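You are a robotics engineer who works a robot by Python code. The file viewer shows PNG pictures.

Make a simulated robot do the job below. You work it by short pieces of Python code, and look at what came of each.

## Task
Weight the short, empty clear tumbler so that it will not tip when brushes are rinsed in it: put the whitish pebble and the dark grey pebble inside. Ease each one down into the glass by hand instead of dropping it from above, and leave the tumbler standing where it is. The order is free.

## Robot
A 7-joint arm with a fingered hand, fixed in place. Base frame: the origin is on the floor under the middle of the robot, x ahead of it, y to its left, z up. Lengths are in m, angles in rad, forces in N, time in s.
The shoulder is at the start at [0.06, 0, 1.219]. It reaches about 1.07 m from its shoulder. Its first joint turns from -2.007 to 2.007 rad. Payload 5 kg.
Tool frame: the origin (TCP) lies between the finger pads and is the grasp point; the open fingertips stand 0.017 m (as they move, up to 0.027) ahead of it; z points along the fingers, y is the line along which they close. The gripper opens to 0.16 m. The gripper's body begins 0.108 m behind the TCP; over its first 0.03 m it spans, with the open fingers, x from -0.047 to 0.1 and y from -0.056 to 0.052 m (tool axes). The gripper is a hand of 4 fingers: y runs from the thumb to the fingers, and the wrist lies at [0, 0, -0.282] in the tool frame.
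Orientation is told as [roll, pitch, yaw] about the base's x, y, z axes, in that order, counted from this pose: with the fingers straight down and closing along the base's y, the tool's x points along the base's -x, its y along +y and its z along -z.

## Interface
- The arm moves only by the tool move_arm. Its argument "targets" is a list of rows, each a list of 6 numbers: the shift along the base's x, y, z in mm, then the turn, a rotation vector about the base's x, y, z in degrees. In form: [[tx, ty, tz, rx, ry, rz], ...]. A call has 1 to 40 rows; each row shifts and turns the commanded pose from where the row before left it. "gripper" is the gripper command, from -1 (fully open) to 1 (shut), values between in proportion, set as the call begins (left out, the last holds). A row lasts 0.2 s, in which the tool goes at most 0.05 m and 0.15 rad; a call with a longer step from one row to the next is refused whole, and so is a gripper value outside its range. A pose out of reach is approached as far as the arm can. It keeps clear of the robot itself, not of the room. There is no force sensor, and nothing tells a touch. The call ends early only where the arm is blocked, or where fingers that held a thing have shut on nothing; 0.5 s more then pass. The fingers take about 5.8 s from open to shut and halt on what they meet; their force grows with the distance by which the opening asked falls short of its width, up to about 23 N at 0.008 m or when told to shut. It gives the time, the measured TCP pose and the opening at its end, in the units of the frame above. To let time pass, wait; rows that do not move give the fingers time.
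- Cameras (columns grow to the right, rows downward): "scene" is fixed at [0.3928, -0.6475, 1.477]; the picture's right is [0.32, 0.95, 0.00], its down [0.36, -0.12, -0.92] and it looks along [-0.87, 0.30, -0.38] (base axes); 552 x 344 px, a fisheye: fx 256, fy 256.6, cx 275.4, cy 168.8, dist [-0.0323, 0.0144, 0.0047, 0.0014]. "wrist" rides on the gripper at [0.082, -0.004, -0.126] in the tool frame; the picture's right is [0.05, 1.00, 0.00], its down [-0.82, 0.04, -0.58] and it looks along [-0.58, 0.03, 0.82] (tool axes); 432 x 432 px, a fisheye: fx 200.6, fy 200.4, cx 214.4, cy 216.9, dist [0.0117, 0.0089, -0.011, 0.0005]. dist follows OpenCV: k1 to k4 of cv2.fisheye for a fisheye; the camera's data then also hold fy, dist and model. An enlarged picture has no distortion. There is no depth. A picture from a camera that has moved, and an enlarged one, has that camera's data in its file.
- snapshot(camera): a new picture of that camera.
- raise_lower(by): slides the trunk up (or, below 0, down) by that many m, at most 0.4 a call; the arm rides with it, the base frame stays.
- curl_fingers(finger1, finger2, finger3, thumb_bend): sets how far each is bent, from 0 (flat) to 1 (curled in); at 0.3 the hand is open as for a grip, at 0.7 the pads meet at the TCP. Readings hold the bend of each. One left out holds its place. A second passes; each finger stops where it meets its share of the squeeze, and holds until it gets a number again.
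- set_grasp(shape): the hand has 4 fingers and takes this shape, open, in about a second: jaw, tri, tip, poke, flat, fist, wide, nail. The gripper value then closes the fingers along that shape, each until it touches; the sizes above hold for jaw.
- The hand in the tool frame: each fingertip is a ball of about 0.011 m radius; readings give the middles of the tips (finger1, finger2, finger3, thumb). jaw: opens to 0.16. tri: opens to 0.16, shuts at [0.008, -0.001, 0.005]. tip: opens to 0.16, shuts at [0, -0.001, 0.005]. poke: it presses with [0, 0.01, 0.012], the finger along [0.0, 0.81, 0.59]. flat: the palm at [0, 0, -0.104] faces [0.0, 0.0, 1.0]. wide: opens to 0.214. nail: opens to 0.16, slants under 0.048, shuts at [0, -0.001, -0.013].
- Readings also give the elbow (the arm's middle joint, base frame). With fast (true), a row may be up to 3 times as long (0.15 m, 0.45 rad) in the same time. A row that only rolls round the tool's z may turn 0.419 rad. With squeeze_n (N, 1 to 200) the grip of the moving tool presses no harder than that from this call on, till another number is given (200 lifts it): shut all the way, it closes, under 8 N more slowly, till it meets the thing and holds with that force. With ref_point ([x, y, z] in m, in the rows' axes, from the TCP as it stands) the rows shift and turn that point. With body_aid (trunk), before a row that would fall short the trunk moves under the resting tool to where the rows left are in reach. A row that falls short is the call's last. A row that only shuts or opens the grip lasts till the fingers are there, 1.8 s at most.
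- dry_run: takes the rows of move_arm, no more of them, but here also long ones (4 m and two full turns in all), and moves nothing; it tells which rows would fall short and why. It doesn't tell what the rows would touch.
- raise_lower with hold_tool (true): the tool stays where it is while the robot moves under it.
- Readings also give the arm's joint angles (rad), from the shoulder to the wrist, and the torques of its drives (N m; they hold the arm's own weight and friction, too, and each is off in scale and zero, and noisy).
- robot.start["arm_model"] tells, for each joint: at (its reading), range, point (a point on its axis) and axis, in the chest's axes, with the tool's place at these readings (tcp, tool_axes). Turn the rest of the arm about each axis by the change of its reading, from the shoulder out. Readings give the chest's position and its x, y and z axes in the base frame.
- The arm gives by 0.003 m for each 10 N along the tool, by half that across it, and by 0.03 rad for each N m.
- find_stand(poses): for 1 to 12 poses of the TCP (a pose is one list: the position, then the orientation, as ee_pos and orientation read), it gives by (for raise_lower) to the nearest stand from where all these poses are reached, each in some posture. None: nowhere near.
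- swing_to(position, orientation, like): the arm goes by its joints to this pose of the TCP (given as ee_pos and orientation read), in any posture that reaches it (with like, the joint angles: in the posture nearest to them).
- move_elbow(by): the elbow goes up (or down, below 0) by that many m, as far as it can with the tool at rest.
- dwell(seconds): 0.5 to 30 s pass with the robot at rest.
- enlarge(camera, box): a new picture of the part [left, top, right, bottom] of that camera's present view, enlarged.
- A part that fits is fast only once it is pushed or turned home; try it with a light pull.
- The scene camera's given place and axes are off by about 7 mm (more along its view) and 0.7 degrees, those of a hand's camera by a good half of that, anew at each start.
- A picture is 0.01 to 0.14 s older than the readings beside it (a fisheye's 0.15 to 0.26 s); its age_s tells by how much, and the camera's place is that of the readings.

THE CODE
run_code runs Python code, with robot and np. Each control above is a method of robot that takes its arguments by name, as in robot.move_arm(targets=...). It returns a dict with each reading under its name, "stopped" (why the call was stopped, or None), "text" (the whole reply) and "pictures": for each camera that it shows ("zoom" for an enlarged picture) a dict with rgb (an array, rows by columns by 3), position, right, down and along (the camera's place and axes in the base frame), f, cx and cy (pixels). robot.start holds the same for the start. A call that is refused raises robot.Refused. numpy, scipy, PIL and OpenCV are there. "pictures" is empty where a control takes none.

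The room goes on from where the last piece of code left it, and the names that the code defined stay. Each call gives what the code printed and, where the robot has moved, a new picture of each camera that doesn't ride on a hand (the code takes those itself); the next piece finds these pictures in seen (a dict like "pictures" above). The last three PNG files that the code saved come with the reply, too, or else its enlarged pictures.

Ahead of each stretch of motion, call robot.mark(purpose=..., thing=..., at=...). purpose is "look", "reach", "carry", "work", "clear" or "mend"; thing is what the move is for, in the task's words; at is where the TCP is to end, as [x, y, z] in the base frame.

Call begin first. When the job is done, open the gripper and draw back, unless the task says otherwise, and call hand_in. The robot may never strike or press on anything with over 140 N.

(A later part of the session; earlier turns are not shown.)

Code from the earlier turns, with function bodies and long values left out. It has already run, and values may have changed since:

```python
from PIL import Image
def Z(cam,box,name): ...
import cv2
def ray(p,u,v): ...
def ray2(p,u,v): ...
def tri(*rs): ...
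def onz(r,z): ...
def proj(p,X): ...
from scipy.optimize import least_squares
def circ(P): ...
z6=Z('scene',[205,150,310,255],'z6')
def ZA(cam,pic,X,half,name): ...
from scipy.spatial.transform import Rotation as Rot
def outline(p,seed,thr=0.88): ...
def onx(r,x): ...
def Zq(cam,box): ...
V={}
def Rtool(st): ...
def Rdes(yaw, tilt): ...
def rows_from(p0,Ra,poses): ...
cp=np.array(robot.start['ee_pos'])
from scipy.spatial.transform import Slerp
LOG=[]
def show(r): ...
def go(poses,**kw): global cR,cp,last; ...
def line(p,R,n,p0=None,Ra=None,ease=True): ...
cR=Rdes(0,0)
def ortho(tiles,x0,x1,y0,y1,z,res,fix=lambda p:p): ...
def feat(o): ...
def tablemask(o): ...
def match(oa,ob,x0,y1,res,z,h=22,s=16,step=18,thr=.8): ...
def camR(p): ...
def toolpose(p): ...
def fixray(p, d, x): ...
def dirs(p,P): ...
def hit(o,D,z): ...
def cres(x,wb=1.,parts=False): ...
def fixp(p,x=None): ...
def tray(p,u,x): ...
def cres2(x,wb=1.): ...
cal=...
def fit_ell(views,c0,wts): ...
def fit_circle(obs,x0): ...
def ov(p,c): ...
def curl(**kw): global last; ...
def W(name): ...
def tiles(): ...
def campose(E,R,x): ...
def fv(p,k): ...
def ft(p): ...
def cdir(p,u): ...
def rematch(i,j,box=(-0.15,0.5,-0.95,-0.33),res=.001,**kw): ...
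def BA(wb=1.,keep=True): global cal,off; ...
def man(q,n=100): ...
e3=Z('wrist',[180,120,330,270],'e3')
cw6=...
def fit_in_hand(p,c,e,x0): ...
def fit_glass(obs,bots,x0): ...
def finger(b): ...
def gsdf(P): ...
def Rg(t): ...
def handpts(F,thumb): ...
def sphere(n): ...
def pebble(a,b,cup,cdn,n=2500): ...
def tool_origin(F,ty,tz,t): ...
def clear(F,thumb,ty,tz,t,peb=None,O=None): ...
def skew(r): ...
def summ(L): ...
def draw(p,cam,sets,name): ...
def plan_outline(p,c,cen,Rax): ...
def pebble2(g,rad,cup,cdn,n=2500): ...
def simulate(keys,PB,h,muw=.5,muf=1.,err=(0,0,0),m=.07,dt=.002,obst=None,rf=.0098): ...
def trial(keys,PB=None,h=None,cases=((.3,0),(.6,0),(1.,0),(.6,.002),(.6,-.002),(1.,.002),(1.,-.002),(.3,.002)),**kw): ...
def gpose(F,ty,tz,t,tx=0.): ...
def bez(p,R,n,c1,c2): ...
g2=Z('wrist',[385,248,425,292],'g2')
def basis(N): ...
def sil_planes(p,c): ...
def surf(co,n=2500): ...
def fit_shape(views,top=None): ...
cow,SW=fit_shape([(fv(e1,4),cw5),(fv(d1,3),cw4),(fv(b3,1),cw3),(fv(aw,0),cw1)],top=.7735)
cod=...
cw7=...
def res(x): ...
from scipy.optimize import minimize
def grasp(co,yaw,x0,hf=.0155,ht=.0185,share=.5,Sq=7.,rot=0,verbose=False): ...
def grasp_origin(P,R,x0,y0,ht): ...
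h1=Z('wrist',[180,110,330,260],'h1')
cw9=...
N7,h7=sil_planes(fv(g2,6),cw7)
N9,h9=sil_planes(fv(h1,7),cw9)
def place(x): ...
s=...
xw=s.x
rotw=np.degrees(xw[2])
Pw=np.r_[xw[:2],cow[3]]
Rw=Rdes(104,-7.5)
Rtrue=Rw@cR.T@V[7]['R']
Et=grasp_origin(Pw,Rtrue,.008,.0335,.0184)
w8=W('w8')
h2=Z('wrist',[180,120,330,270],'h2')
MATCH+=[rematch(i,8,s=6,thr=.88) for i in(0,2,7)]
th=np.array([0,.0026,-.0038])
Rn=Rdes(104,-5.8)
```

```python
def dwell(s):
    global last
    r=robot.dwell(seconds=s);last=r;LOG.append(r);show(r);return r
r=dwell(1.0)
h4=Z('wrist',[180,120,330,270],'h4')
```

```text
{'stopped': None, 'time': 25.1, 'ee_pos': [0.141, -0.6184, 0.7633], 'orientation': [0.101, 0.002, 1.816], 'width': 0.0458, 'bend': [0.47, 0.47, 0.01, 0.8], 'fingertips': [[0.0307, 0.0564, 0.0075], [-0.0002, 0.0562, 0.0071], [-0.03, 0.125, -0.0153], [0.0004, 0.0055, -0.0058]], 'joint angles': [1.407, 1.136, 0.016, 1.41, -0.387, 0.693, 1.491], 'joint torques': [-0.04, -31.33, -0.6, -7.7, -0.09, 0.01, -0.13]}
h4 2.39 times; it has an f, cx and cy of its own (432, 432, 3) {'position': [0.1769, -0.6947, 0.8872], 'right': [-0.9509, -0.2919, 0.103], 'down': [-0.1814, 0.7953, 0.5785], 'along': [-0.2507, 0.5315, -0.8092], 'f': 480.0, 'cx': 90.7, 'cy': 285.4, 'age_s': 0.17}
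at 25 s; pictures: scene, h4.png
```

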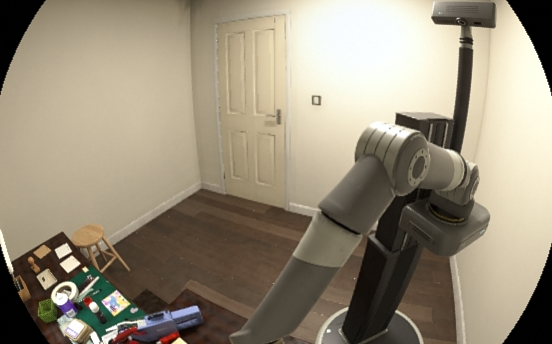

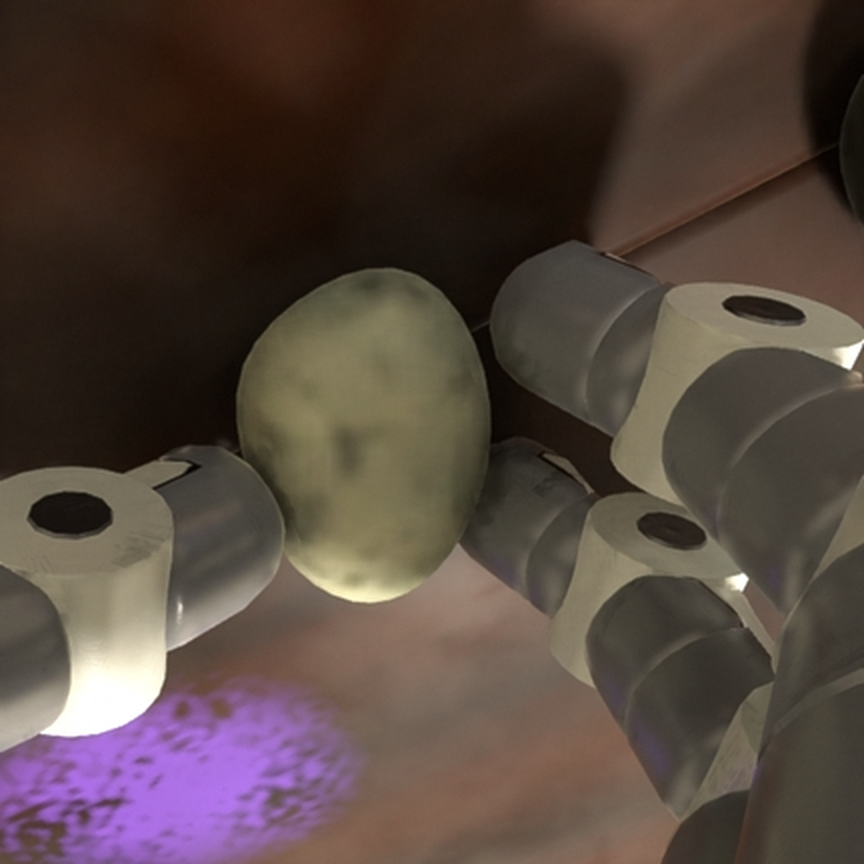

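```python
BA(0,False)
def fit6(p,c,S0,R0_,x0,prior=.003):
    N,h=sil_planes_any(p,c)
    def res(x): return np.r_[((S0@(Rot.from_rotvec(x[3:]).as_matrix()@R0_).T+x[:3])@N.T).max(0)-h,x[3:5]*prior*5]
    s=least_squares(res,np.r_[x0,0,0,0],x_scale=[.01]*3+[1]*3);print('c',s.x[:3],'rot',np.degrees(s.x[3:]),'rms',np.std(s.fun).round(5))
    return s.x[:3],S0@(Rot.from_rotvec(s.x[3:]).as_matrix()@R0_).T
def sil_planes_any(p,c):
    D=np.array([ray(p,*q)[1] for q in c]);a=D.mean(0);a/=np.linalg.norm(a);u=np.cross(a,p['down']);u/=np.linalg.norm(u);w=np.cross(a,u)
    xy=np.stack([D@u,D@w],1)/(D@a)[:,None];N=[]
    for t in np.linspace(0,2*np.pi,48,endpoint=False):
        s=(xy@[np.cos(t),np.sin(t)]).max();n=np.cos(t)*u+np.sin(t)*w-s*a;N.append(n/np.linalg.norm(n))
    N=np.array(N);return N,N@p['position']
Rin=V[8]['R'].T@Rot.from_euler('z',xw[2]).as_matrix()
c_h2=man([(395,282),(440,294),(478,335),(503,390),(512,450),(505,505),(483,558),(447,593),(400,606),(350,594),(305,553),(270,490),(256,425),(268,372),(303,327),(350,294)])
c_h4=man([(385,268),(425,281),(460,322),(482,370),(491,430),(485,490),(462,545),(422,588),(370,603),(322,592),(285,552),(250,485),(237,415),(249,358),(283,313),(335,279)])
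fit6(ft(h2),c_h2,SW-cow[1:4],Rin,[.008,.034,.006]);c_,P_=fit6(ft(h4),c_h4,SW-cow[1:4],Rin,[.008,.034,.006])
for c,r in zip(last['fingertips'],(.011,.011,.011,.013)):
    d=np.array(c)-(P_+c_);i=np.linalg.norm(d,axis=1).argmin();print(round(1000*(np.linalg.norm(d[i])-r),1),d[i]/np.linalg.norm(d[i]))
h5=Z('wrist',[200,175,250,225],'h5');h6=Z('wrist',[255,150,315,225],'h6')
```

```text
cal [-0.0047  0.0039 -0.0007 -0.0007 -0.0025 -0.0009  0.7514] sd [0.0007 0.0007 0.0014 0.0007 0.0006 0.002  0.0017] off [ 0.0011  0.0016 -0.0003] med mm [(145, 0.14), (128, 0.15), (170, 0.06), (45, 0.11), (36, 0.17), (27, 0.15), (19, 0.18), (70, 0.19), (55, 0.14), (67, 0.14), (84, 0.11), (20, 0.15), (7, 0.2), (37, 0.2), (33, 0.16), (25, 0.2), (32, 0.15), (30, 0.2), (62, 0.14)]
last view [ 0.1414 -0.6176  0.7613] over table 0.009978063955293992
c [0.0079 0.0347 0.0057] rot [ 0.7792 -0.801  -1.3922] rms 0.00014
c [0.0097 0.0309 0.0046] rot [ 0.8853 -2.2181  4.2103] rms 0.00021
2.4 [ 0.5031  0.8641 -0.0175]
-3.9 [-0.1805  0.9835  0.015 ]
72.6 [-0.3068  0.9264 -0.2183]
-2.6 [-0.369  -0.8303 -0.4175]
h5 8.03 times; it has an f, cx and cy of its own (432, 432, 3) {'position': [0.1769, -0.6947, 0.8872], 'right': [-0.9509, -0.2919, 0.103], 'down': [-0.1814, 0.7953, 0.5785], 'along': [-0.2507, 0.5315, -0.8092], 'f': 1611.6, 'cx': 127.9, 'cy': 355.7, 'age_s': 0.17}
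h6 5.10 times; it has an f, cx and cy of its own (432, 432, 3) {'position': [0.1769, -0.6947, 0.8872], 'right': [-0.9509, -0.2919, 0.103], 'down': [-0.1814, 0.7953, 0.5785], 'along': [-0.2507, 0.5315, -0.8092], 'f': 1022.5, 'cx': -180.3, 'cy': 386.8, 'age_s': 0.17}
at 25 s; pictures: h5.png, h6.png
```

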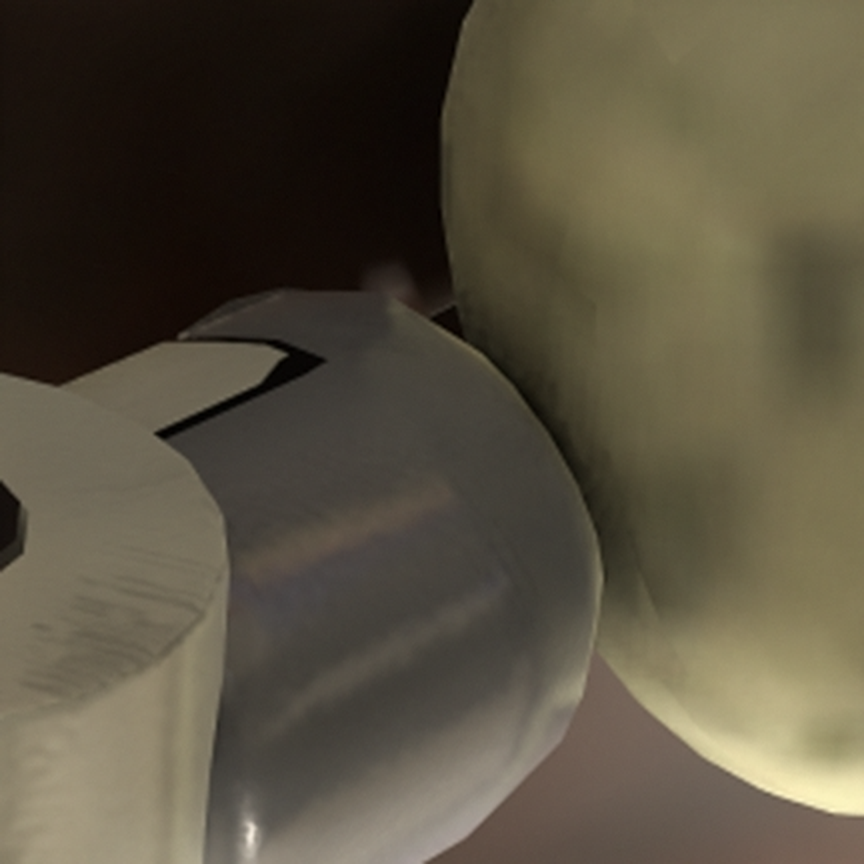

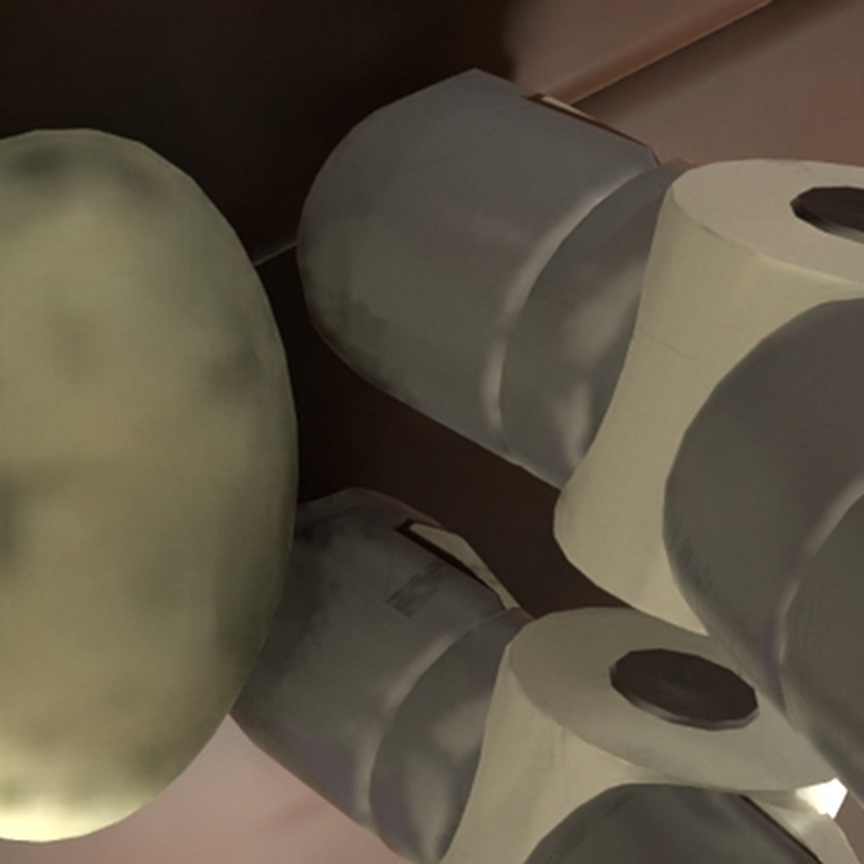

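```python
def contacts(c_,P_,tips):
    for c,r in zip(tips,(.011,.011,None,.013)):
        if r is None: continue
        d=np.array(c)-(P_+c_);i=np.linalg.norm(d,axis=1).argmin();print('  ',round(1000*(np.linalg.norm(d[i])-r),1),d[i]/np.linalg.norm(d[i]))
print('failed grip');contacts(*fit6(ft(e3),cw6,SW-cow[1:4],V[4]['R'].T,[.012,.03,.006]),V[5]['st']['fingertips'])
r=curl(finger1=0.56)
h7=Z('wrist',[180,120,330,270],'h7')
```

```text
failed grip
c [0.0115 0.0256 0.0055] rot [ 1.1085 -1.9542 -2.7529] rms 0.00017
   -2.6 [ 0.4252  0.8979 -0.1139]
   -4.3 [-0.3334  0.9411  0.0568]
   -3.6 [-0.3913 -0.8446 -0.3653]
{'stopped': None, 'time': 25.9, 'ee_pos': [0.1409, -0.6184, 0.7634], 'orientation': [0.101, 0.002, 1.817], 'width': 0.0434, 'bend': [0.48, 0.47, 0.01, 0.8], 'fingertips': [[0.0307, 0.0541, 0.007], [-0.0002, 0.0562, 0.0071], [-0.03, 0.125, -0.0153], [-0.0001, 0.0065, -0.005]], 'joint angles': [1.405, 1.136, 0.016, 1.41, -0.387, 0.693, 1.491], 'joint torques': [-0.1, -30.61, 0.55, -7.55, 0.02, 0.02, -0.14]}
h7 2.39 times; it has an f, cx and cy of its own (432, 432, 3) {'position': [0.1769, -0.6947, 0.8873], 'right': [-0.9509, -0.2917, 0.1037], 'down': [-0.1812, 0.7957, 0.5781], 'along': [-0.2511, 0.5309, -0.8094], 'f': 480.0, 'cx': 90.7, 'cy': 285.4, 'age_s': 0.187}
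at 26 s; pictures: scene, h7.png
```

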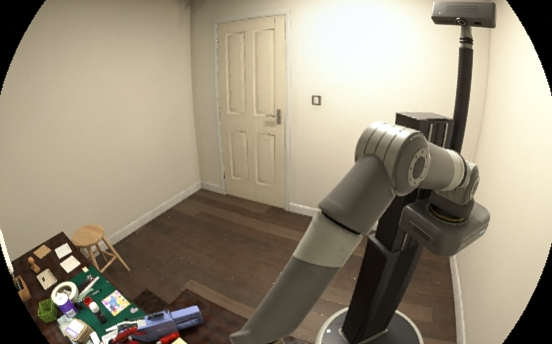

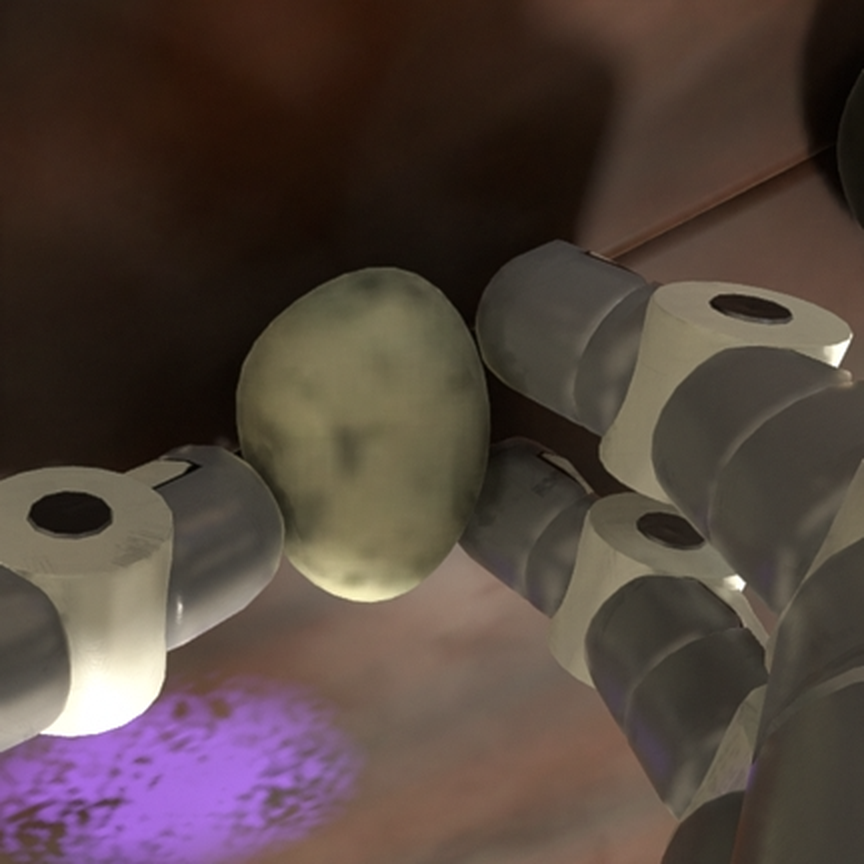

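```python
p0=cp.copy()
r=go([(p0+[0,0,z],cR) for z in(.001,.003,.006,.009,.011,.012)])
h8=Z('wrist',[180,120,330,270],'h8')
def shift(pa,pb,c):
    m=np.zeros(pa['rgb'].shape[:2],np.uint8);cv2.fillConvexPoly(m,np.round(c).astype(np.int32),255);m=cv2.erode(m,np.ones((9,9),np.uint8))
    f=lambda p:(lambda g:cv2.GaussianBlur(g,(0,0),1)-cv2.GaussianBlur(g,(0,0),6))(np.log(p['rgb'].astype(np.float32).mean(2)+8))
    cc,Wm=cv2.findTransformECC(f(pa),f(pb),np.eye(2,3,dtype=np.float32),cv2.MOTION_AFFINE,(3,200,1e-6),m,1);q=c.mean(0)
    print('cc',round(cc,2),'shift px',Wm@np.r_[q,1]-q,'scale',np.sqrt(np.linalg.det(Wm[:,:2])),'rot',np.degrees(Wm[1,0]-Wm[0,1])/2)
shift(h4,h7,c_h4);shift(h7,h8,c_h4)
```

```text
{'stopped': None, 'time': 27.4, 'ee_pos': [0.1411, -0.6176, 0.775], 'orientation': [0.1, 0.001, 1.815], 'width': 0.043, 'bend': [0.48, 0.49, 0.01, 0.8], 'fingertips': [[0.0307, 0.0541, 0.007], [-0.0001, 0.0523, 0.0068], [-0.03, 0.125, -0.0153], [0.0002, 0.0072, -0.0062]], 'joint angles': [1.407, 1.112, 0.017, 1.424, -0.384, 0.707, 1.48], 'joint torques': [0.38, -31.39, -0.91, -9.07, -0.24, -0.02, -0.16]}
h8 2.39 times; it has an f, cx and cy of its own (432, 432, 3) {'position': [0.1776, -0.692, 0.8986], 'right': [-0.9511, -0.2925, 0.0995], 'down': [-0.1838, 0.7942, 0.5792], 'along': [-0.2485, 0.5325, -0.8092], 'f': 480.0, 'cx': 90.7, 'cy': 285.4, 'age_s': 0.187}
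cc 0.99 shift px [-0.0142 -0.4723] scale 1.0003741 rot -0.0683579
Traceback (most recent call last):
  File "code44", line 9, in <module>
    shift(h4,h7,c_h4);shift(h7,h8,c_h4)
                      ~~~~~^^^^^^^^^^^^
  File "code44", line 7, in shift
    cc,Wm=cv2.findTransformECC(f(pa),f(pb),np.eye(2,3,dtype=np.float32),cv2.MOTION_AFFINE,(3,200,1e-6),m,1);q=c.mean(0)
          ~~~~~~~~~~~~~~~~~~~~^^^^^^^^^^^^^^^^^^^^^^^^^^^^^^^^^^^^^^^^^^^^^^^^^^^^^^^^^^^^^^^^^^^^^^^^^^^^^
cv2.error: OpenCV(4.12.0) /io/opencv/modules/video/src/ecc.cpp:589: error: (-7:Iterations do not converge) The algorithm stopped before its convergence. The correlation is going to be minimized. Images may be uncorrelated or non-overlapped in function 'findTransformECC'
at 27 s; pictures: scene, h8.png
```

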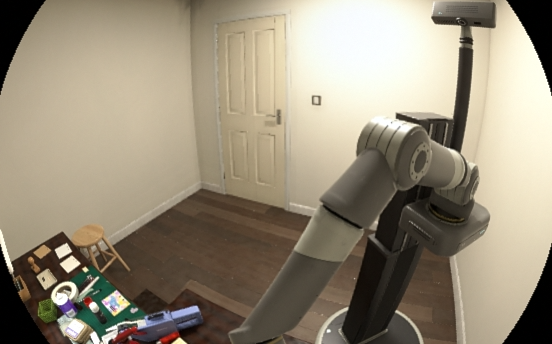

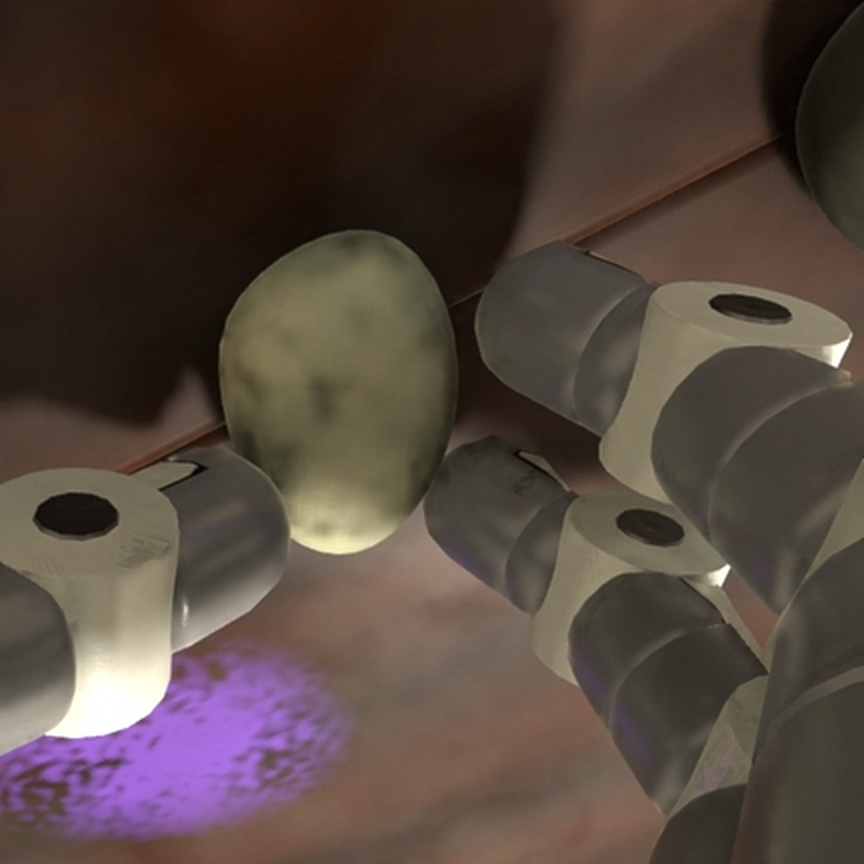

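```python
def addview(k,refs,name):
    w=W(name);V[k]=dict(st=last,w=w,tiles=tiles(),cmd=cp.copy());V[k]['E'],V[k]['R']=toolpose(w)
    MATCH.extend([rematch(i,k,s=6,thr=.87) for i in refs])
    import io,contextlib
    f=io.StringIO()
    with contextlib.redirect_stdout(f): BA()
    print('cal',cal,'matches',[len(m[2]) for m in MATCH[-len(refs):]],'E',V[k]['E'],'E-cmd',V[k]['E']-cp);return w
w10=addview(9,(0,2,7),'w10')
c_h8=man([(357,229),(398,243),(430,282),(450,325),(457,385),(451,440),(428,495),(388,540),(338,554),(295,543),(258,500),(230,435),(219,375),(230,320),(263,274),(310,241)])
def locate(p,k,c,x0):
    N,h=sil_planes(fv(p,k),c);s=least_squares(lambda x:(place(x)@N.T).max(0)-h,x0,x_scale=[.01,.01,1]);print(s.x[:2],np.degrees(s.x[2]),np.sqrt(np.mean(s.fun**2)));return s.x
xw=locate(h8,9,c_h8,xw);rotw=np.degrees(xw[2])
_c={}
def grasp(co,yaw,x0,hf=.016,ht=.0185,shares=(.5,.5,0),Sq=8.,rot=0):
    key=id(co)
    if key not in _c: _c[key]=surf(co,60000)-co[1:4]
    Rr=Rot.from_euler('z',rot,degrees=True).as_matrix();A=Rdes(yaw,0);band=slice(15000,36000)
    P=_c[key][band]@Rr.T@A;N=sphere(60000)[band]@Rr.T@A;zc=co[3]-cal[6];cs=[];ys=[];fy=[]
    for x,h,r,sg,f in((.03,hf,.0085,1,-shares[0]),(0,hf,.0085,1,-shares[1]),(-.03,hf,.0085,1,-shares[2]),(0,ht,.01,-1,1)):
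        if f==0: continue
        Q=P+r*N;d=np.hypot(Q[:,0]-(x-x0),Q[:,2]-(zc-h))+(sg*N[:,1]<0);i=d.argmin();cs.append((P[i],N[i]));ys.append(Q[i,1]);fy.append(f*Sq)
    n=len(cs)
    def eq(v):
        f=v[:-1].reshape(n,3);M=sum(np.cross(p,k) for (p,_),k in zip(cs,f))*50
        return np.concatenate([(f.sum(0)+[0,0,.72])[[0,2]],f[:,1]-fy,M if n>2 else M[[0,2]]])
    def iq(v):
        f=v[:-1].reshape(n,3);return np.array([v[-1]*(-k@nn)-np.sqrt(((k-(k@nn)*nn)**2).sum()+1e-6) for (_,nn),k in zip(cs,f)])
    s=minimize(lambda v:v[-1],np.r_[np.concatenate([-nn*4 for _,nn in cs]),1],constraints=[dict(type='eq',fun=eq),dict(type='ineq',fun=iq)],method='SLSQP')
    return round(float(s.x[-1]),2),np.round(np.array(ys)*1000).tolist()
print('try1',grasp(cow,73,.012,hf=.015,ht=.021,rot=2,Sq=7),'try2',grasp(cow,104,.0097,hf=.0155,ht=.020,shares=(0,1,0),rot=42,Sq=6))
for nm,sh,xs in(('2pt',(0,1,0),(-.008,-.005,-.002,0,.003)),('f1f2',(.5,.5,0),(.003,.006,.009)),('f2f3',(0,.5,.5),(-.004,-.007,-.01)),('jaw',(.33,.34,.33),(-.005,-.002,0))):
    for yaw in(100,110,120,130,140,150): print(nm,yaw,[(x0,)+grasp(cow,yaw,x0,shares=sh,rot=rotw) for x0 in xs])
for yaw in(105,115,125): print('dark',yaw,[(x0,)+grasp(cod,yaw,x0) for x0 in(.004,.006,.008,.01)],[grasp(cod,yaw,x0,shares=(0,1,0))[0] for x0 in(0,.004,.006,.008)])
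```

```text
cam-derived tcp [ 0.1418 -0.6164  0.774 ] cmd [ 0.1401 -0.6189  0.7746] rot err deg [ 0.0263 -0.0358  0.1834]
cal [-0.005   0.0027  0.0026 -0.0009 -0.0026 -0.0038  0.7481] matches [46, 45, 72] E [ 0.1418 -0.6181  0.7735] E-cmd [ 0.0017  0.0008 -0.0011]
[ 0.1156 -0.6362] 38.13127867700062 0.0003022387449693119
try1 (0.52, [22.0, 25.0, -24.0]) try2 (0.67, [26.0, -26.0])
2pt 100 [(-0.008, 0.56, [25.0, -29.0]), (-0.005, 0.51, [26.0, -29.0]), (-0.002, 0.5, [26.0, -29.0]), (0, 0.49, [26.0, -29.0]), (0.003, 0.52, [27.0, -28.0])]
2pt 110 [(-0.008, 0.49, [25.0, -28.0]), (-0.005, 0.44, [26.0, -28.0]), (-0.002, 0.42, [26.0, -28.0]), (0, 0.4, [26.0, -28.0]), (0.003, 0.41, [26.0, -28.0])]
2pt 120 [(-0.008, 0.45, [26.0, -27.0]), (-0.005, 0.4, [26.0, -28.0]), (-0.002, 0.37, [26.0, -28.0]), (0, 0.37, [26.0, -28.0]), (0.003, 0.39, [26.0, -28.0])]
2pt 130 [(-0.008, 0.46, [27.0, -27.0]), (-0.005, 0.44, [27.0, -27.0]), (-0.002, 0.43, [27.0, -28.0]), (0, 0.44, [27.0, -28.0]), (0.003, 0.46, [26.0, -28.0])]
2pt 140 [(-0.008, 0.54, [28.0, -27.0]), (-0.005, 0.5, [28.0, -27.0]), (-0.002, 0.51, [28.0, -28.0]), (0, 0.53, [27.0, -28.0]), (0.003, 0.56, [27.0, -29.0])]
2pt 150 [(-0.008, 0.64, [29.0, -27.0]), (-0.005, 0.59, [29.0, -28.0]), (-0.002, 0.6, [29.0, -29.0]), (0, 0.61, [29.0, -29.0]), (0.003, 0.66, [28.0, -30.0])]
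f1f2 100 [(0.003, 0.56, [14.0, 27.0, -28.0]), (0.006, 0.5, [17.0, 27.0, -27.0]), (0.009, 0.47, [19.0, 26.0, -26.0])]
f1f2 110 [(0.003, 0.66, [15.0, 26.0, -28.0]), (0.006, 0.57, [18.0, 26.0, -27.0]), (0.009, 0.54, [20.0, 25.0, -26.0])]
f1f2 120 [(0.003, 0.74, [17.0, 26.0, -28.0]), (0.006, 0.68, [20.0, 26.0, -27.0]), (0.009, 0.61, [22.0, 25.0, -27.0])]
f1f2 130 [(0.003, 0.76, [17.0, 26.0, -28.0]), (0.006, 0.76, [21.0, 25.0, -28.0]), (0.009, 0.72, [23.0, 25.0, -28.0])]
f1f2 140 [(0.003, 0.76, [18.0, 27.0, -29.0]), (0.006, 0.76, [22.0, 26.0, -29.0]), (0.009, 0.76, [24.0, 25.0, -29.0])]
f1f2 150 [(0.003, 0.73, [17.0, 28.0, -30.0]), (0.006, 0.76, [22.0, 26.0, -30.0]), (0.009, 0.77, [25.0, 25.0, -30.0])]
f2f3 100 [(-0.004, 0.68, [26.0, 20.0, -29.0]), (-0.007, 0.64, [25.0, 22.0, -29.0]), (-0.01, 0.64, [24.0, 23.0, -29.0])]
f2f3 110 [(-0.004, 0.58, [26.0, 18.0, -28.0]), (-0.007, 0.56, [26.0, 20.0, -28.0]), (-0.01, 0.54, [25.0, 22.0, -28.0])]
f2f3 120 [(-0.004, 0.49, [26.0, 16.0, -28.0]), (-0.007, 0.48, [26.0, 18.0, -27.0]), (-0.01, 0.46, [26.0, 20.0, -27.0])]
f2f3 130 [(-0.004, 0.46, [27.0, 14.0, -28.0]), (-0.007, 0.45, [27.0, 17.0, -27.0]), (-0.01, 0.47, [27.0, 19.0, -26.0])]
f2f3 140 [(-0.004, 0.5, [28.0, 12.0, -28.0]), (-0.007, 0.52, [28.0, 15.0, -27.0]), (-0.01, 0.56, [28.0, 18.0, -26.0])]
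f2f3 150 [(-0.004, 0.58, [29.0, 10.0, -28.0]), (-0.007, 0.63, [29.0, 14.0, -27.0]), (-0.01, 0.68, [29.0, 17.0, -26.0])]
jaw 100 [(-0.005, 0.67, [-0.0, 26.0, 21.0, -29.0]), (-0.002, 0.65, [3.0, 26.0, 18.0, -29.0]), (0, 0.59, [9.0, 26.0, 16.0, -29.0])]
jaw 110 [(-0.005, 0.67, [1.0, 26.0, 19.0, -28.0]), (-0.002, 0.66, [4.0, 26.0, 16.0, -28.0]), (0, 0.62, [11.0, 26.0, 14.0, -28.0])]
jaw 120 [(-0.005, 0.66, [1.0, 26.0, 17.0, -28.0]), (-0.002, 0.68, [1.0, 26.0, 14.0, -28.0]), (0, 0.63, [12.0, 26.0, 11.0, -28.0])]
jaw 130 [(-0.005, 0.67, [1.0, 27.0, 15.0, -27.0]), (-0.002, 0.68, [1.0, 27.0, 12.0, -28.0]), (0, 0.64, [13.0, 27.0, 9.0, -28.0])]
jaw 140 [(-0.005, 0.67, [2.0, 28.0, 13.0, -27.0]), (-0.002, 0.66, [2.0, 28.0, 9.0, -28.0]), (0, 0.64, [12.0, 27.0, 6.0, -28.0])]
jaw 150 [(-0.005, 0.67, [2.0, 29.0, 11.0, -28.0]), (-0.002, 0.63, [2.0, 29.0, 7.0, -29.0]), (0, 0.64, [11.0, 29.0, 2.0, -29.0])]
dark 105 [(0.004, 0.28, [15.0, 27.0, -30.0]), (0.006, 0.26, [17.0, 27.0, -30.0]), (0.008, 0.25, [19.0, 27.0, -29.0]), (0.01, 0.27, [21.0, 26.0, -28.0])] [0.28, 0.36, 0.44, 0.52]
dark 115 [(0.004, 0.28, [16.0, 27.0, -29.0]), (0.006, 0.26, [18.0, 27.0, -29.0]), (0.008, 0.25, [20.0, 26.0, -28.0]), (0.01, 0.26, [22.0, 26.0, -27.0])] [0.27, 0.37, 0.43, 0.49]
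dark 125 [(0.004, 0.28, [17.0, 27.0, -29.0]), (0.006, 0.26, [19.0, 27.0, -28.0]), (0.008, 0.25, [21.0, 26.0, -28.0]), (0.01, 0.28, [23.0, 25.0, -27.0])] [0.25, 0.33, 0.38, 0.44]
at 27 s; pictures: w10.png
```

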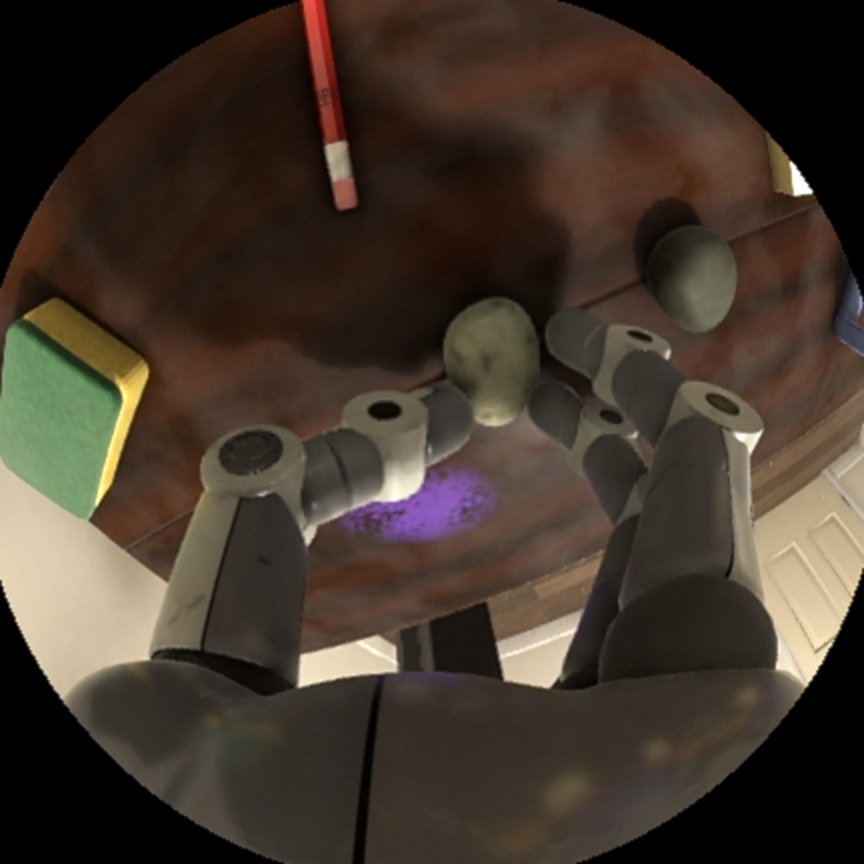

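```python
for nm,co,rot,yaws in(('w',cow,rotw,(88,96,104,112)),('d',cod,0,(100,115))):
    for yaw in yaws:
        print(nm,yaw,[(x0,[grasp(co,yaw,x0,hf=.0125,ht=.0158,shares=(s,1-s,0),rot=rot)[0] for s in(0,.25,.5)]) for x0 in(.002,.004,.006,.008)],grasp(co,yaw,.006,hf=.0125,ht=.0158,rot=rot)[1])
for n,p,q,x in [('t j2',h8,(76,513),.014),('t j1',w10,(248,452),.016)]: print(n,onx(ray2(ft(p),*q),x))
print(last['fingertips'])
Image.fromarray(cv2.resize(z6['rgb'][400:540,40:180],None,fx=6,fy=6,interpolation=cv2.INTER_CUBIC)).save('a.png')
```

```text
w 88 [(0.002, [0.48, 0.31, 0.33]), (0.004, [0.52, 0.31, 0.27]), (0.006, [0.57, 0.33, 0.25]), (0.008, [0.62, 0.36, 0.24])] [16.0, 28.0, -29.0]
w 96 [(0.002, [0.4, 0.29, 0.31]), (0.004, [0.44, 0.29, 0.27]), (0.006, [0.49, 0.28, 0.25]), (0.008, [0.54, 0.31, 0.25])] [17.0, 28.0, -28.0]
w 104 [(0.002, [0.32, 0.35, 0.34]), (0.004, [0.35, 0.31, 0.3]), (0.006, [0.4, 0.31, 0.28]), (0.008, [0.43, 0.32, 0.28])] [19.0, 27.0, -28.0]
w 112 [(0.002, [0.24, 0.42, 0.41]), (0.004, [0.27, 0.38, 0.36]), (0.006, [0.29, 0.36, 0.33]), (0.008, [0.34, 0.36, 0.32])] [20.0, 26.0, -28.0]
d 100 [(0.002, [0.2, 0.18, 0.27]), (0.004, [0.28, 0.14, 0.2]), (0.006, [0.37, 0.18, 0.17]), (0.008, [0.45, 0.25, 0.15])] [17.0, 28.0, -30.0]
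d 115 [(0.002, [0.23, 0.16, 0.24]), (0.004, [0.3, 0.14, 0.17]), (0.006, [0.37, 0.17, 0.15]), (0.008, [0.44, 0.24, 0.14])] [19.0, 27.0, -29.0]
t j2 [ 0.014  -0.0105 -0.023 ]
t j1 [ 0.016  -0.0435 -0.0484]
[[0.0307, 0.0541, 0.007], [-0.0001, 0.0523, 0.0068], [-0.03, 0.125, -0.0153], [0.0002, 0.0072, -0.0062]]
at 27 s; pictures: a.png
```

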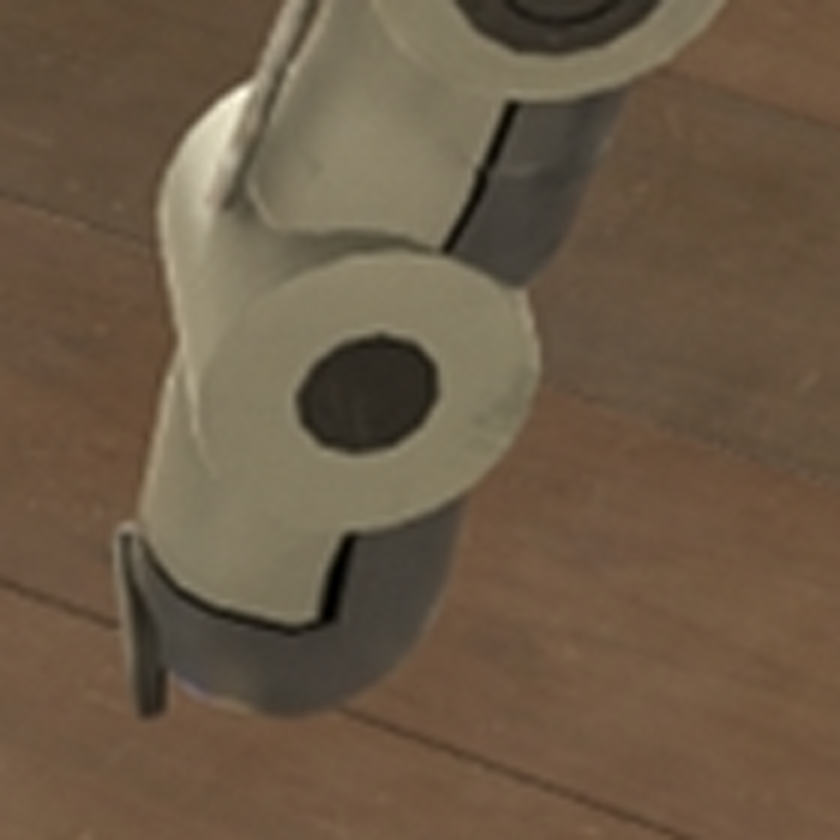

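```python
robot.mark(purpose='mend',thing='whitish pebble',at=[0.155,-0.62,0.75])
r=curl(finger1=0.40,finger2=0.36,thumb_bend=0.84)
w11=W('w11');i1=Z('wrist',[120,150,290,290],'i1')
```

```text
{'stopped': None, 'time': 28.7, 'ee_pos': [0.1411, -0.6176, 0.7748], 'orientation': [0.1, -0.001, 1.815], 'width': 0.0519, 'bend': [0.41, 0.42, 0.01, 0.83], 'fingertips': [[0.0295, 0.0691, 0.006], [-0.0001, 0.0667, 0.0062], [-0.03, 0.125, -0.0153], [0.0005, 0.0105, -0.0118]], 'joint angles': [1.407, 1.112, 0.017, 1.424, -0.384, 0.707, 1.48], 'joint torques': [0.48, -32.22, 0.1, -8.01, -0.18, 0.05, -0.12]}
cam-derived tcp [ 0.1418 -0.6164  0.7738] cmd [ 0.1401 -0.6189  0.7746] rot err deg [ 0.0503 -0.0304  0.1793]
i1 2.28 times; it has an f, cx and cy of its own (432, 432, 3) {'position': [0.1776, -0.692, 0.8983], 'right': [-0.9511, -0.2925, 0.0995], 'down': [-0.1837, 0.794, 0.5795], 'along': [-0.2485, 0.5329, -0.8089], 'f': 456.4, 'cx': 242.8, 'cy': 207.2, 'age_s': 0.17}
at 29 s; pictures: scene, w11.png, i1.png
```

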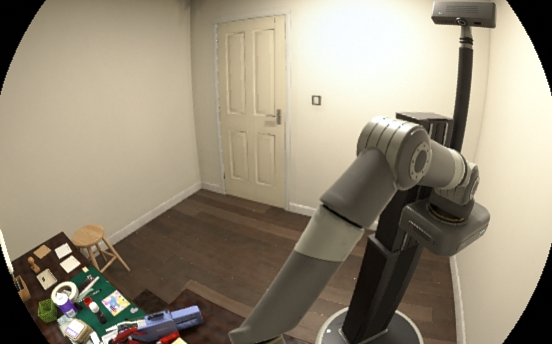

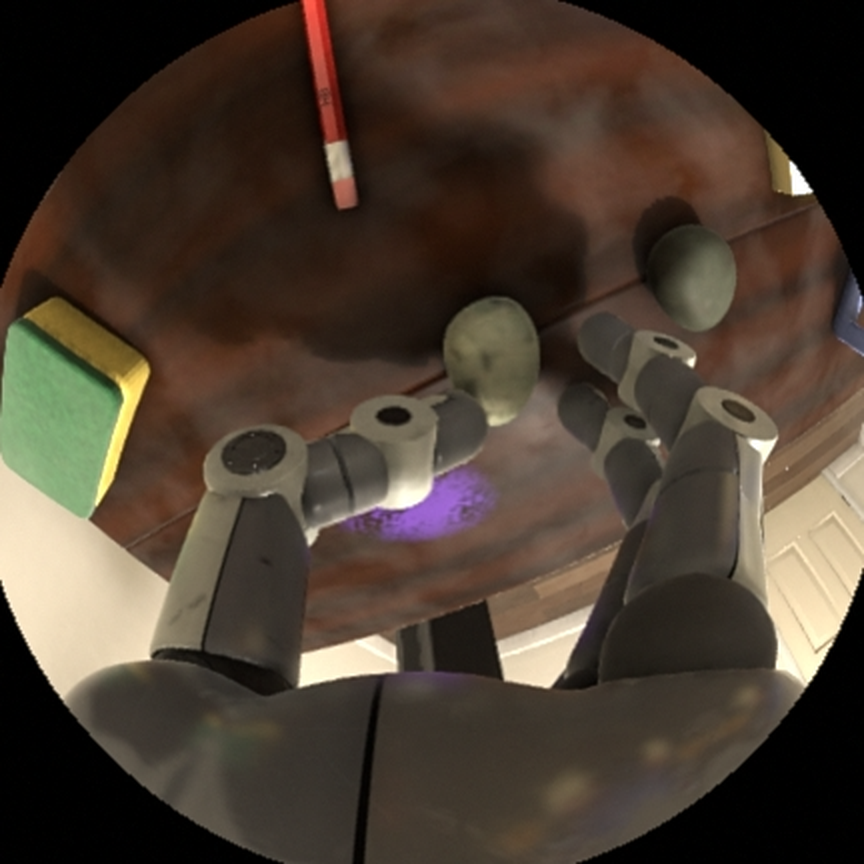

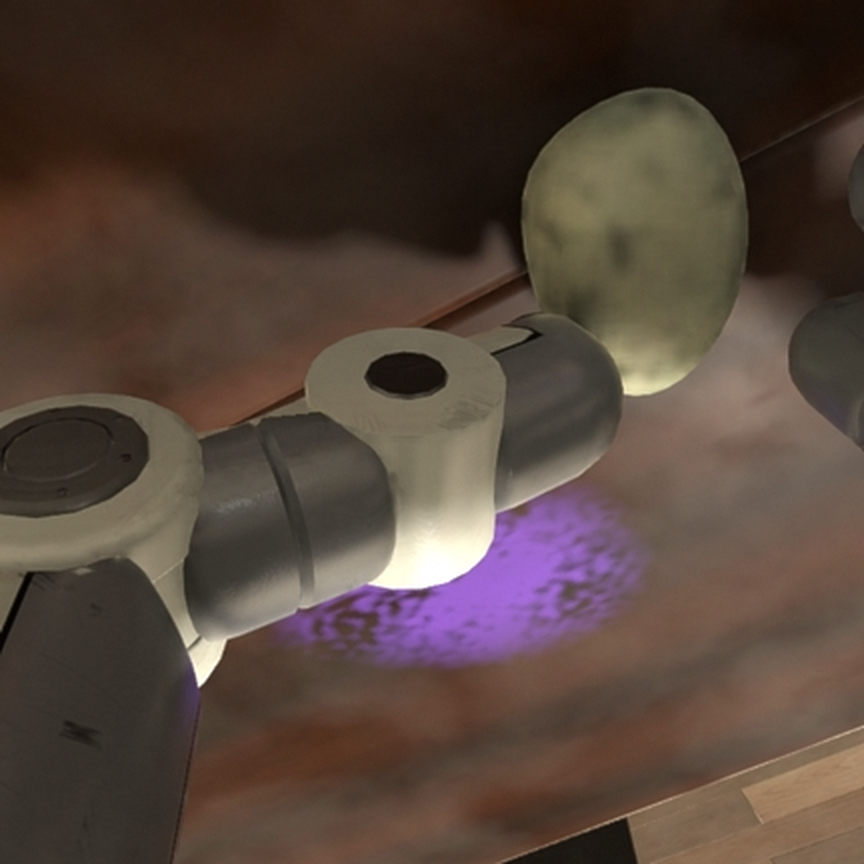

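```python
for n,p,q,x in [('t j2',i1,(406,373),.014),('t j1',i1,(58,453),.016)]: print(n,onx(ray2(ft(p),*q),x))
Pw=np.r_[xw[:2],cow[3]]
Rw=Rdes(102,-17.5);Rtrue=Rw@cR.T@V[9]['R'];A=Rdes(102,0)
th=np.array([0,.0118,-.0125])
T=Pw+A@np.array([-.005,-.0325,0]);T[2]=cal[6]+.0163
Et=T-Rtrue@th
for c in([.03,.071,.0065],[0,.078,.0065],[.03,.056,.0065],[0,.065,.0065]): print(A.T@(Et+Rtrue@np.array(c)-Pw),round((Et+Rtrue@np.array(c))[2]-cal[6],4))
# path planned for the thumb tip: sideways first, then down
T0=V[9]['E']+V[9]['R']@th;d=cp-V[9]['E'];S_=Slerp([0,1],Rot.from_matrix([cR,Rw]));path=[]
for a,b in((.2,0),(.55,.08),(.85,.3),(1,.6),(1,.87),(1,1)):
    Tt=np.r_[T0[:2]+(T-T0)[:2]*a,T0[2]+(T-T0)[2]*b];Rq=S_(a).as_matrix();E=Tt-Rq@cR.T@V[9]['R']@th;path.append((E+d,Rq))
    print([round(1000*(np.linalg.norm(place(xw)-(E+Rq@np.array(c)),axis=1).min()-r).item(),1) for c,r in(([.03,.069,.0065],.011),([0,.07,.0065],.011),(th,.013))],round((E+Rq@[0,.069,.0065])[2]-cal[6],4))
print(Et)
```

```text
t j2 [ 0.014  -0.0076 -0.026 ]
t j1 [ 0.016  -0.0424 -0.0475]
[ 0.0251  0.0296 -0.0039] 0.0159
[-0.0049  0.0364 -0.006 ] 0.018
[0.0251 0.0153 0.0006] 0.0114
[-0.0049  0.0239 -0.0021] 0.0141
[16.7, 13.7, 7.2] 0.0283
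[15.6, 11.3, 8.1] 0.0308
[13.0, 7.3, 6.9] 0.0294
[9.5, 2.9, 4.3] 0.0245
[7.1, 0.4, 1.8] 0.0183
[6.3, -0.4, 1.0] 0.0154
[ 0.1537 -0.6229  0.7489]
at 29 s; pictures: none, as the robot has not moved
```

```python
Ry=lambda a:Rot.from_euler('y',a,degrees=True).as_matrix()
Rw=Rdes(102,-16.3)@Ry(6);Rtrue=Rw@cR.T@V[9]['R']
T=Pw+A@np.array([-.005,-.0322,0]);T[2]=cal[6]+.0162
Et=T-Rtrue@th
for c in([.03,.071,.0065],[0,.078,.0065],[.03,.058,.0065],[0,.067,.0065]): print(A.T@(Et+Rtrue@np.array(c)-Pw),round((Et+Rtrue@np.array(c))[2]-cal[6],4))
S_=Slerp([0,1],Rot.from_matrix([cR,Rw]));path=[]
for a,b in((.2,0),(.55,.08),(.85,.3),(1,.6),(1,.87),(1,1)):
    Tt=np.r_[T0[:2]+(T-T0)[:2]*a,T0[2]+(T-T0)[2]*b];Rq=S_(a).as_matrix();E=Tt-Rq@cR.T@V[9]['R']@th;path.append((E+d,Rq))
robot.mark(purpose='mend',thing='whitish pebble',at=Et.tolist())
r=go(path,squeeze_n=8)
w12=addview(10,(0,7,9),'w12');i2=Z('wrist',[190,120,340,270],'i2')
def report(k,P):
    for c in last['fingertips']:
        X=V[k]['E']+V[k]['R']@np.array(c);print(A.T@(X-P),'height',round(X[2]-cal[6],4))
report(10,Pw)
```

```text
[ 0.027   0.029  -0.0056] 0.0176
[-0.0029  0.0366 -0.0046] 0.0166
[ 0.0269  0.0165 -0.002 ] 0.014
[-0.0029  0.0261 -0.0015] 0.0135
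{'stopped': None, 'time': 30.4, 'ee_pos': [0.1536, -0.625, 0.7512], 'orientation': [0.284, 0.103, 1.811], 'width': 0.0535, 'bend': [0.4, 0.36, 0.01, 0.83], 'fingertips': [[0.0298, 0.0701, 0.0059], [0.0008, 0.0779, 0.0072], [-0.03, 0.125, -0.0153], [-0.0002, 0.0121, -0.0112]], 'joint angles': [1.162, 1.168, -0.188, 1.461, -0.403, 0.532, 1.785], 'joint torques': [-0.07, -32.03, -3.53, -7.36, -0.31, 0.05, -0.11]}
cam-derived tcp [ 0.1545 -0.6243  0.7487] cmd [ 0.1524 -0.625   0.7501] rot err deg [-0.09   -0.252   0.2761]
cal [-0.005   0.0027  0.0025 -0.001  -0.0027 -0.0037  0.7483] matches [23, 44, 49] E [ 0.1542 -0.6243  0.7494] E-cmd [ 0.0018  0.0007 -0.0007]
i2 2.33 times; it has an f, cx and cy of its own (432, 432, 3) {'position': [0.2085, -0.6823, 0.8761], 'right': [-0.926, -0.2523, 0.281], 'down': [-0.0923, 0.8726, 0.4795], 'along': [-0.3663, 0.4181, -0.8313], 'f': 467.7, 'cx': 61.8, 'cy': 285.5, 'age_s': 0.17}
[ 0.0268  0.0278 -0.0062] height 0.018
[-0.0019  0.0366 -0.0041] height 0.016
[-0.0348  0.0766 -0.0355] height 0.0473
[-0.005  -0.0317 -0.0033] height 0.0152
at 30 s; pictures: scene, w12.png, i2.png
```

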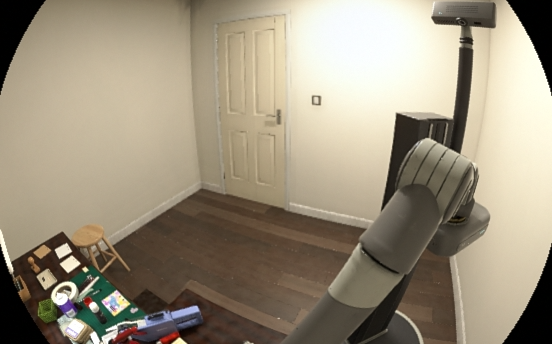

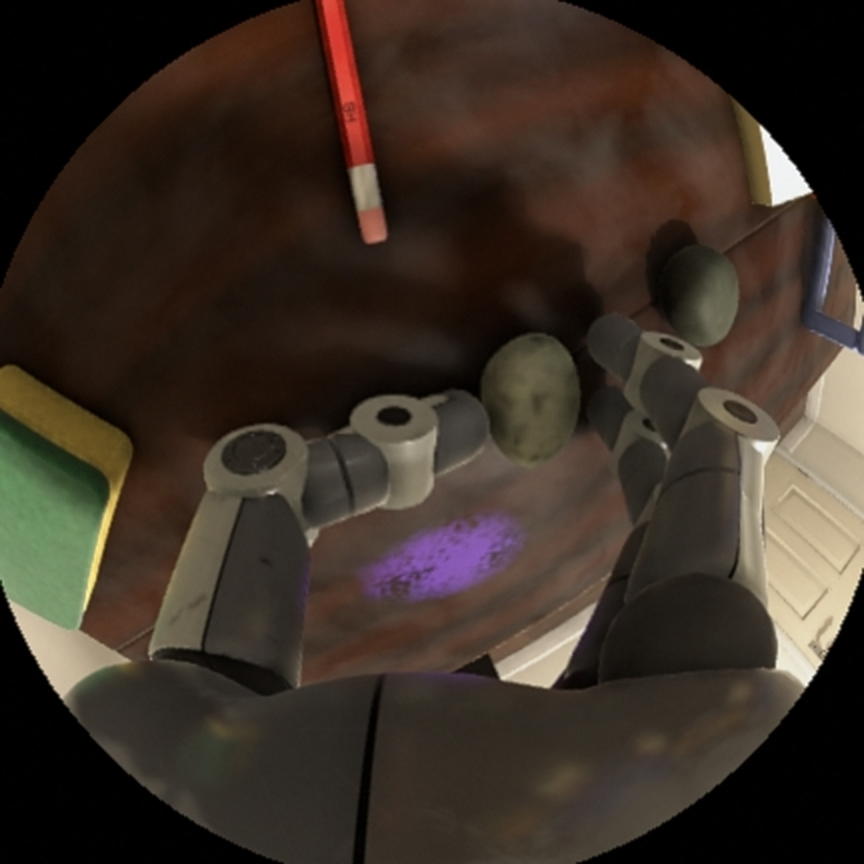

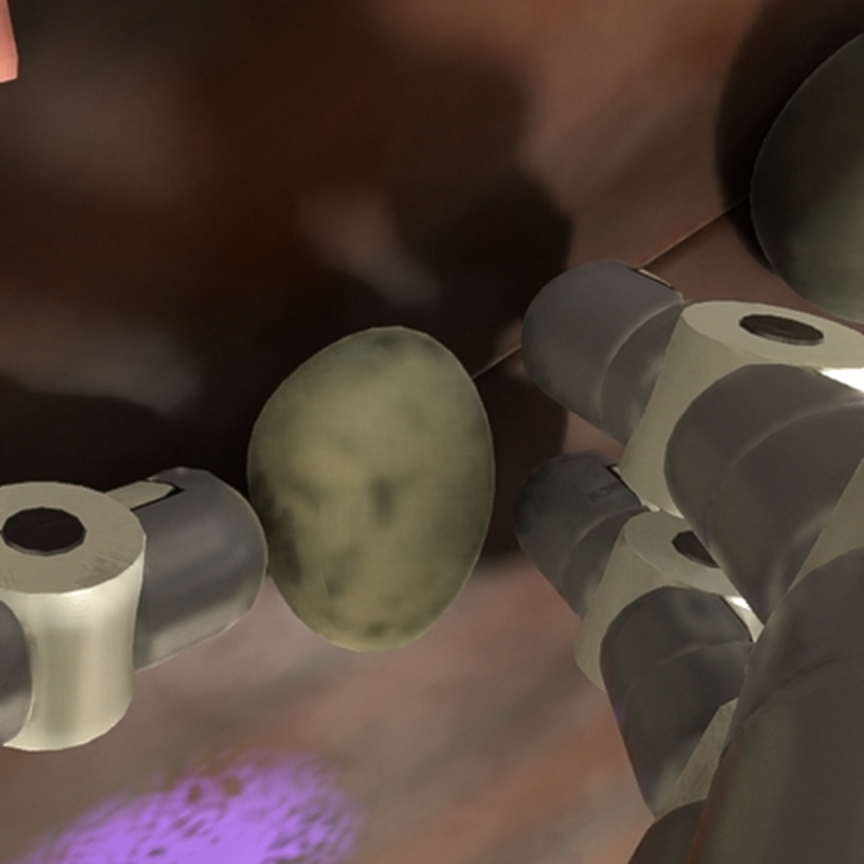

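```python
r=curl(finger1=0.50,finger2=0.47)
r=dwell(0.6)
i3=Z('wrist',[190,120,340,270],'i3')
```

```text
{'stopped': None, 'time': 31.7, 'ee_pos': [0.1532, -0.6249, 0.7509], 'orientation': [0.284, 0.103, 1.811], 'width': 0.0416, 'bend': [0.47, 0.43, 0.01, 0.83], 'fingertips': [[0.0305, 0.0557, 0.0078], [-0.0001, 0.065, 0.0077], [-0.03, 0.125, -0.0153], [-0.0002, 0.0109, -0.0101]], 'joint angles': [1.162, 1.166, -0.188, 1.461, -0.403, 0.536, 1.784], 'joint torques': [-1.51, -30.53, -1.14, -5.8, -0.24, 0.0, -0.09]}
{'stopped': None, 'time': 32.4, 'ee_pos': [0.1537, -0.6248, 0.7508], 'orientation': [0.284, 0.103, 1.811], 'width': 0.0395, 'bend': [0.49, 0.43, 0.01, 0.84], 'fingertips': [[0.0305, 0.0536, 0.007], [0.0001, 0.0646, 0.0079], [-0.03, 0.125, -0.0153], [-0.0002, 0.0109, -0.0101]], 'joint angles': [1.162, 1.166, -0.188, 1.461, -0.403, 0.536, 1.784], 'joint torques': [-0.45, -30.18, -3.03, -6.85, -0.13, 0.02, -0.15]}
i3 2.33 times; it has an f, cx and cy of its own (432, 432, 3) {'position': [0.2078, -0.6822, 0.8762], 'right': [-0.9264, -0.25, 0.2815], 'down': [-0.0896, 0.8727, 0.48], 'along': [-0.3657, 0.4194, -0.8309], 'f': 467.7, 'cx': 61.8, 'cy': 285.5, 'age_s': 0.17}
at 32 s; pictures: scene, i3.png
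```

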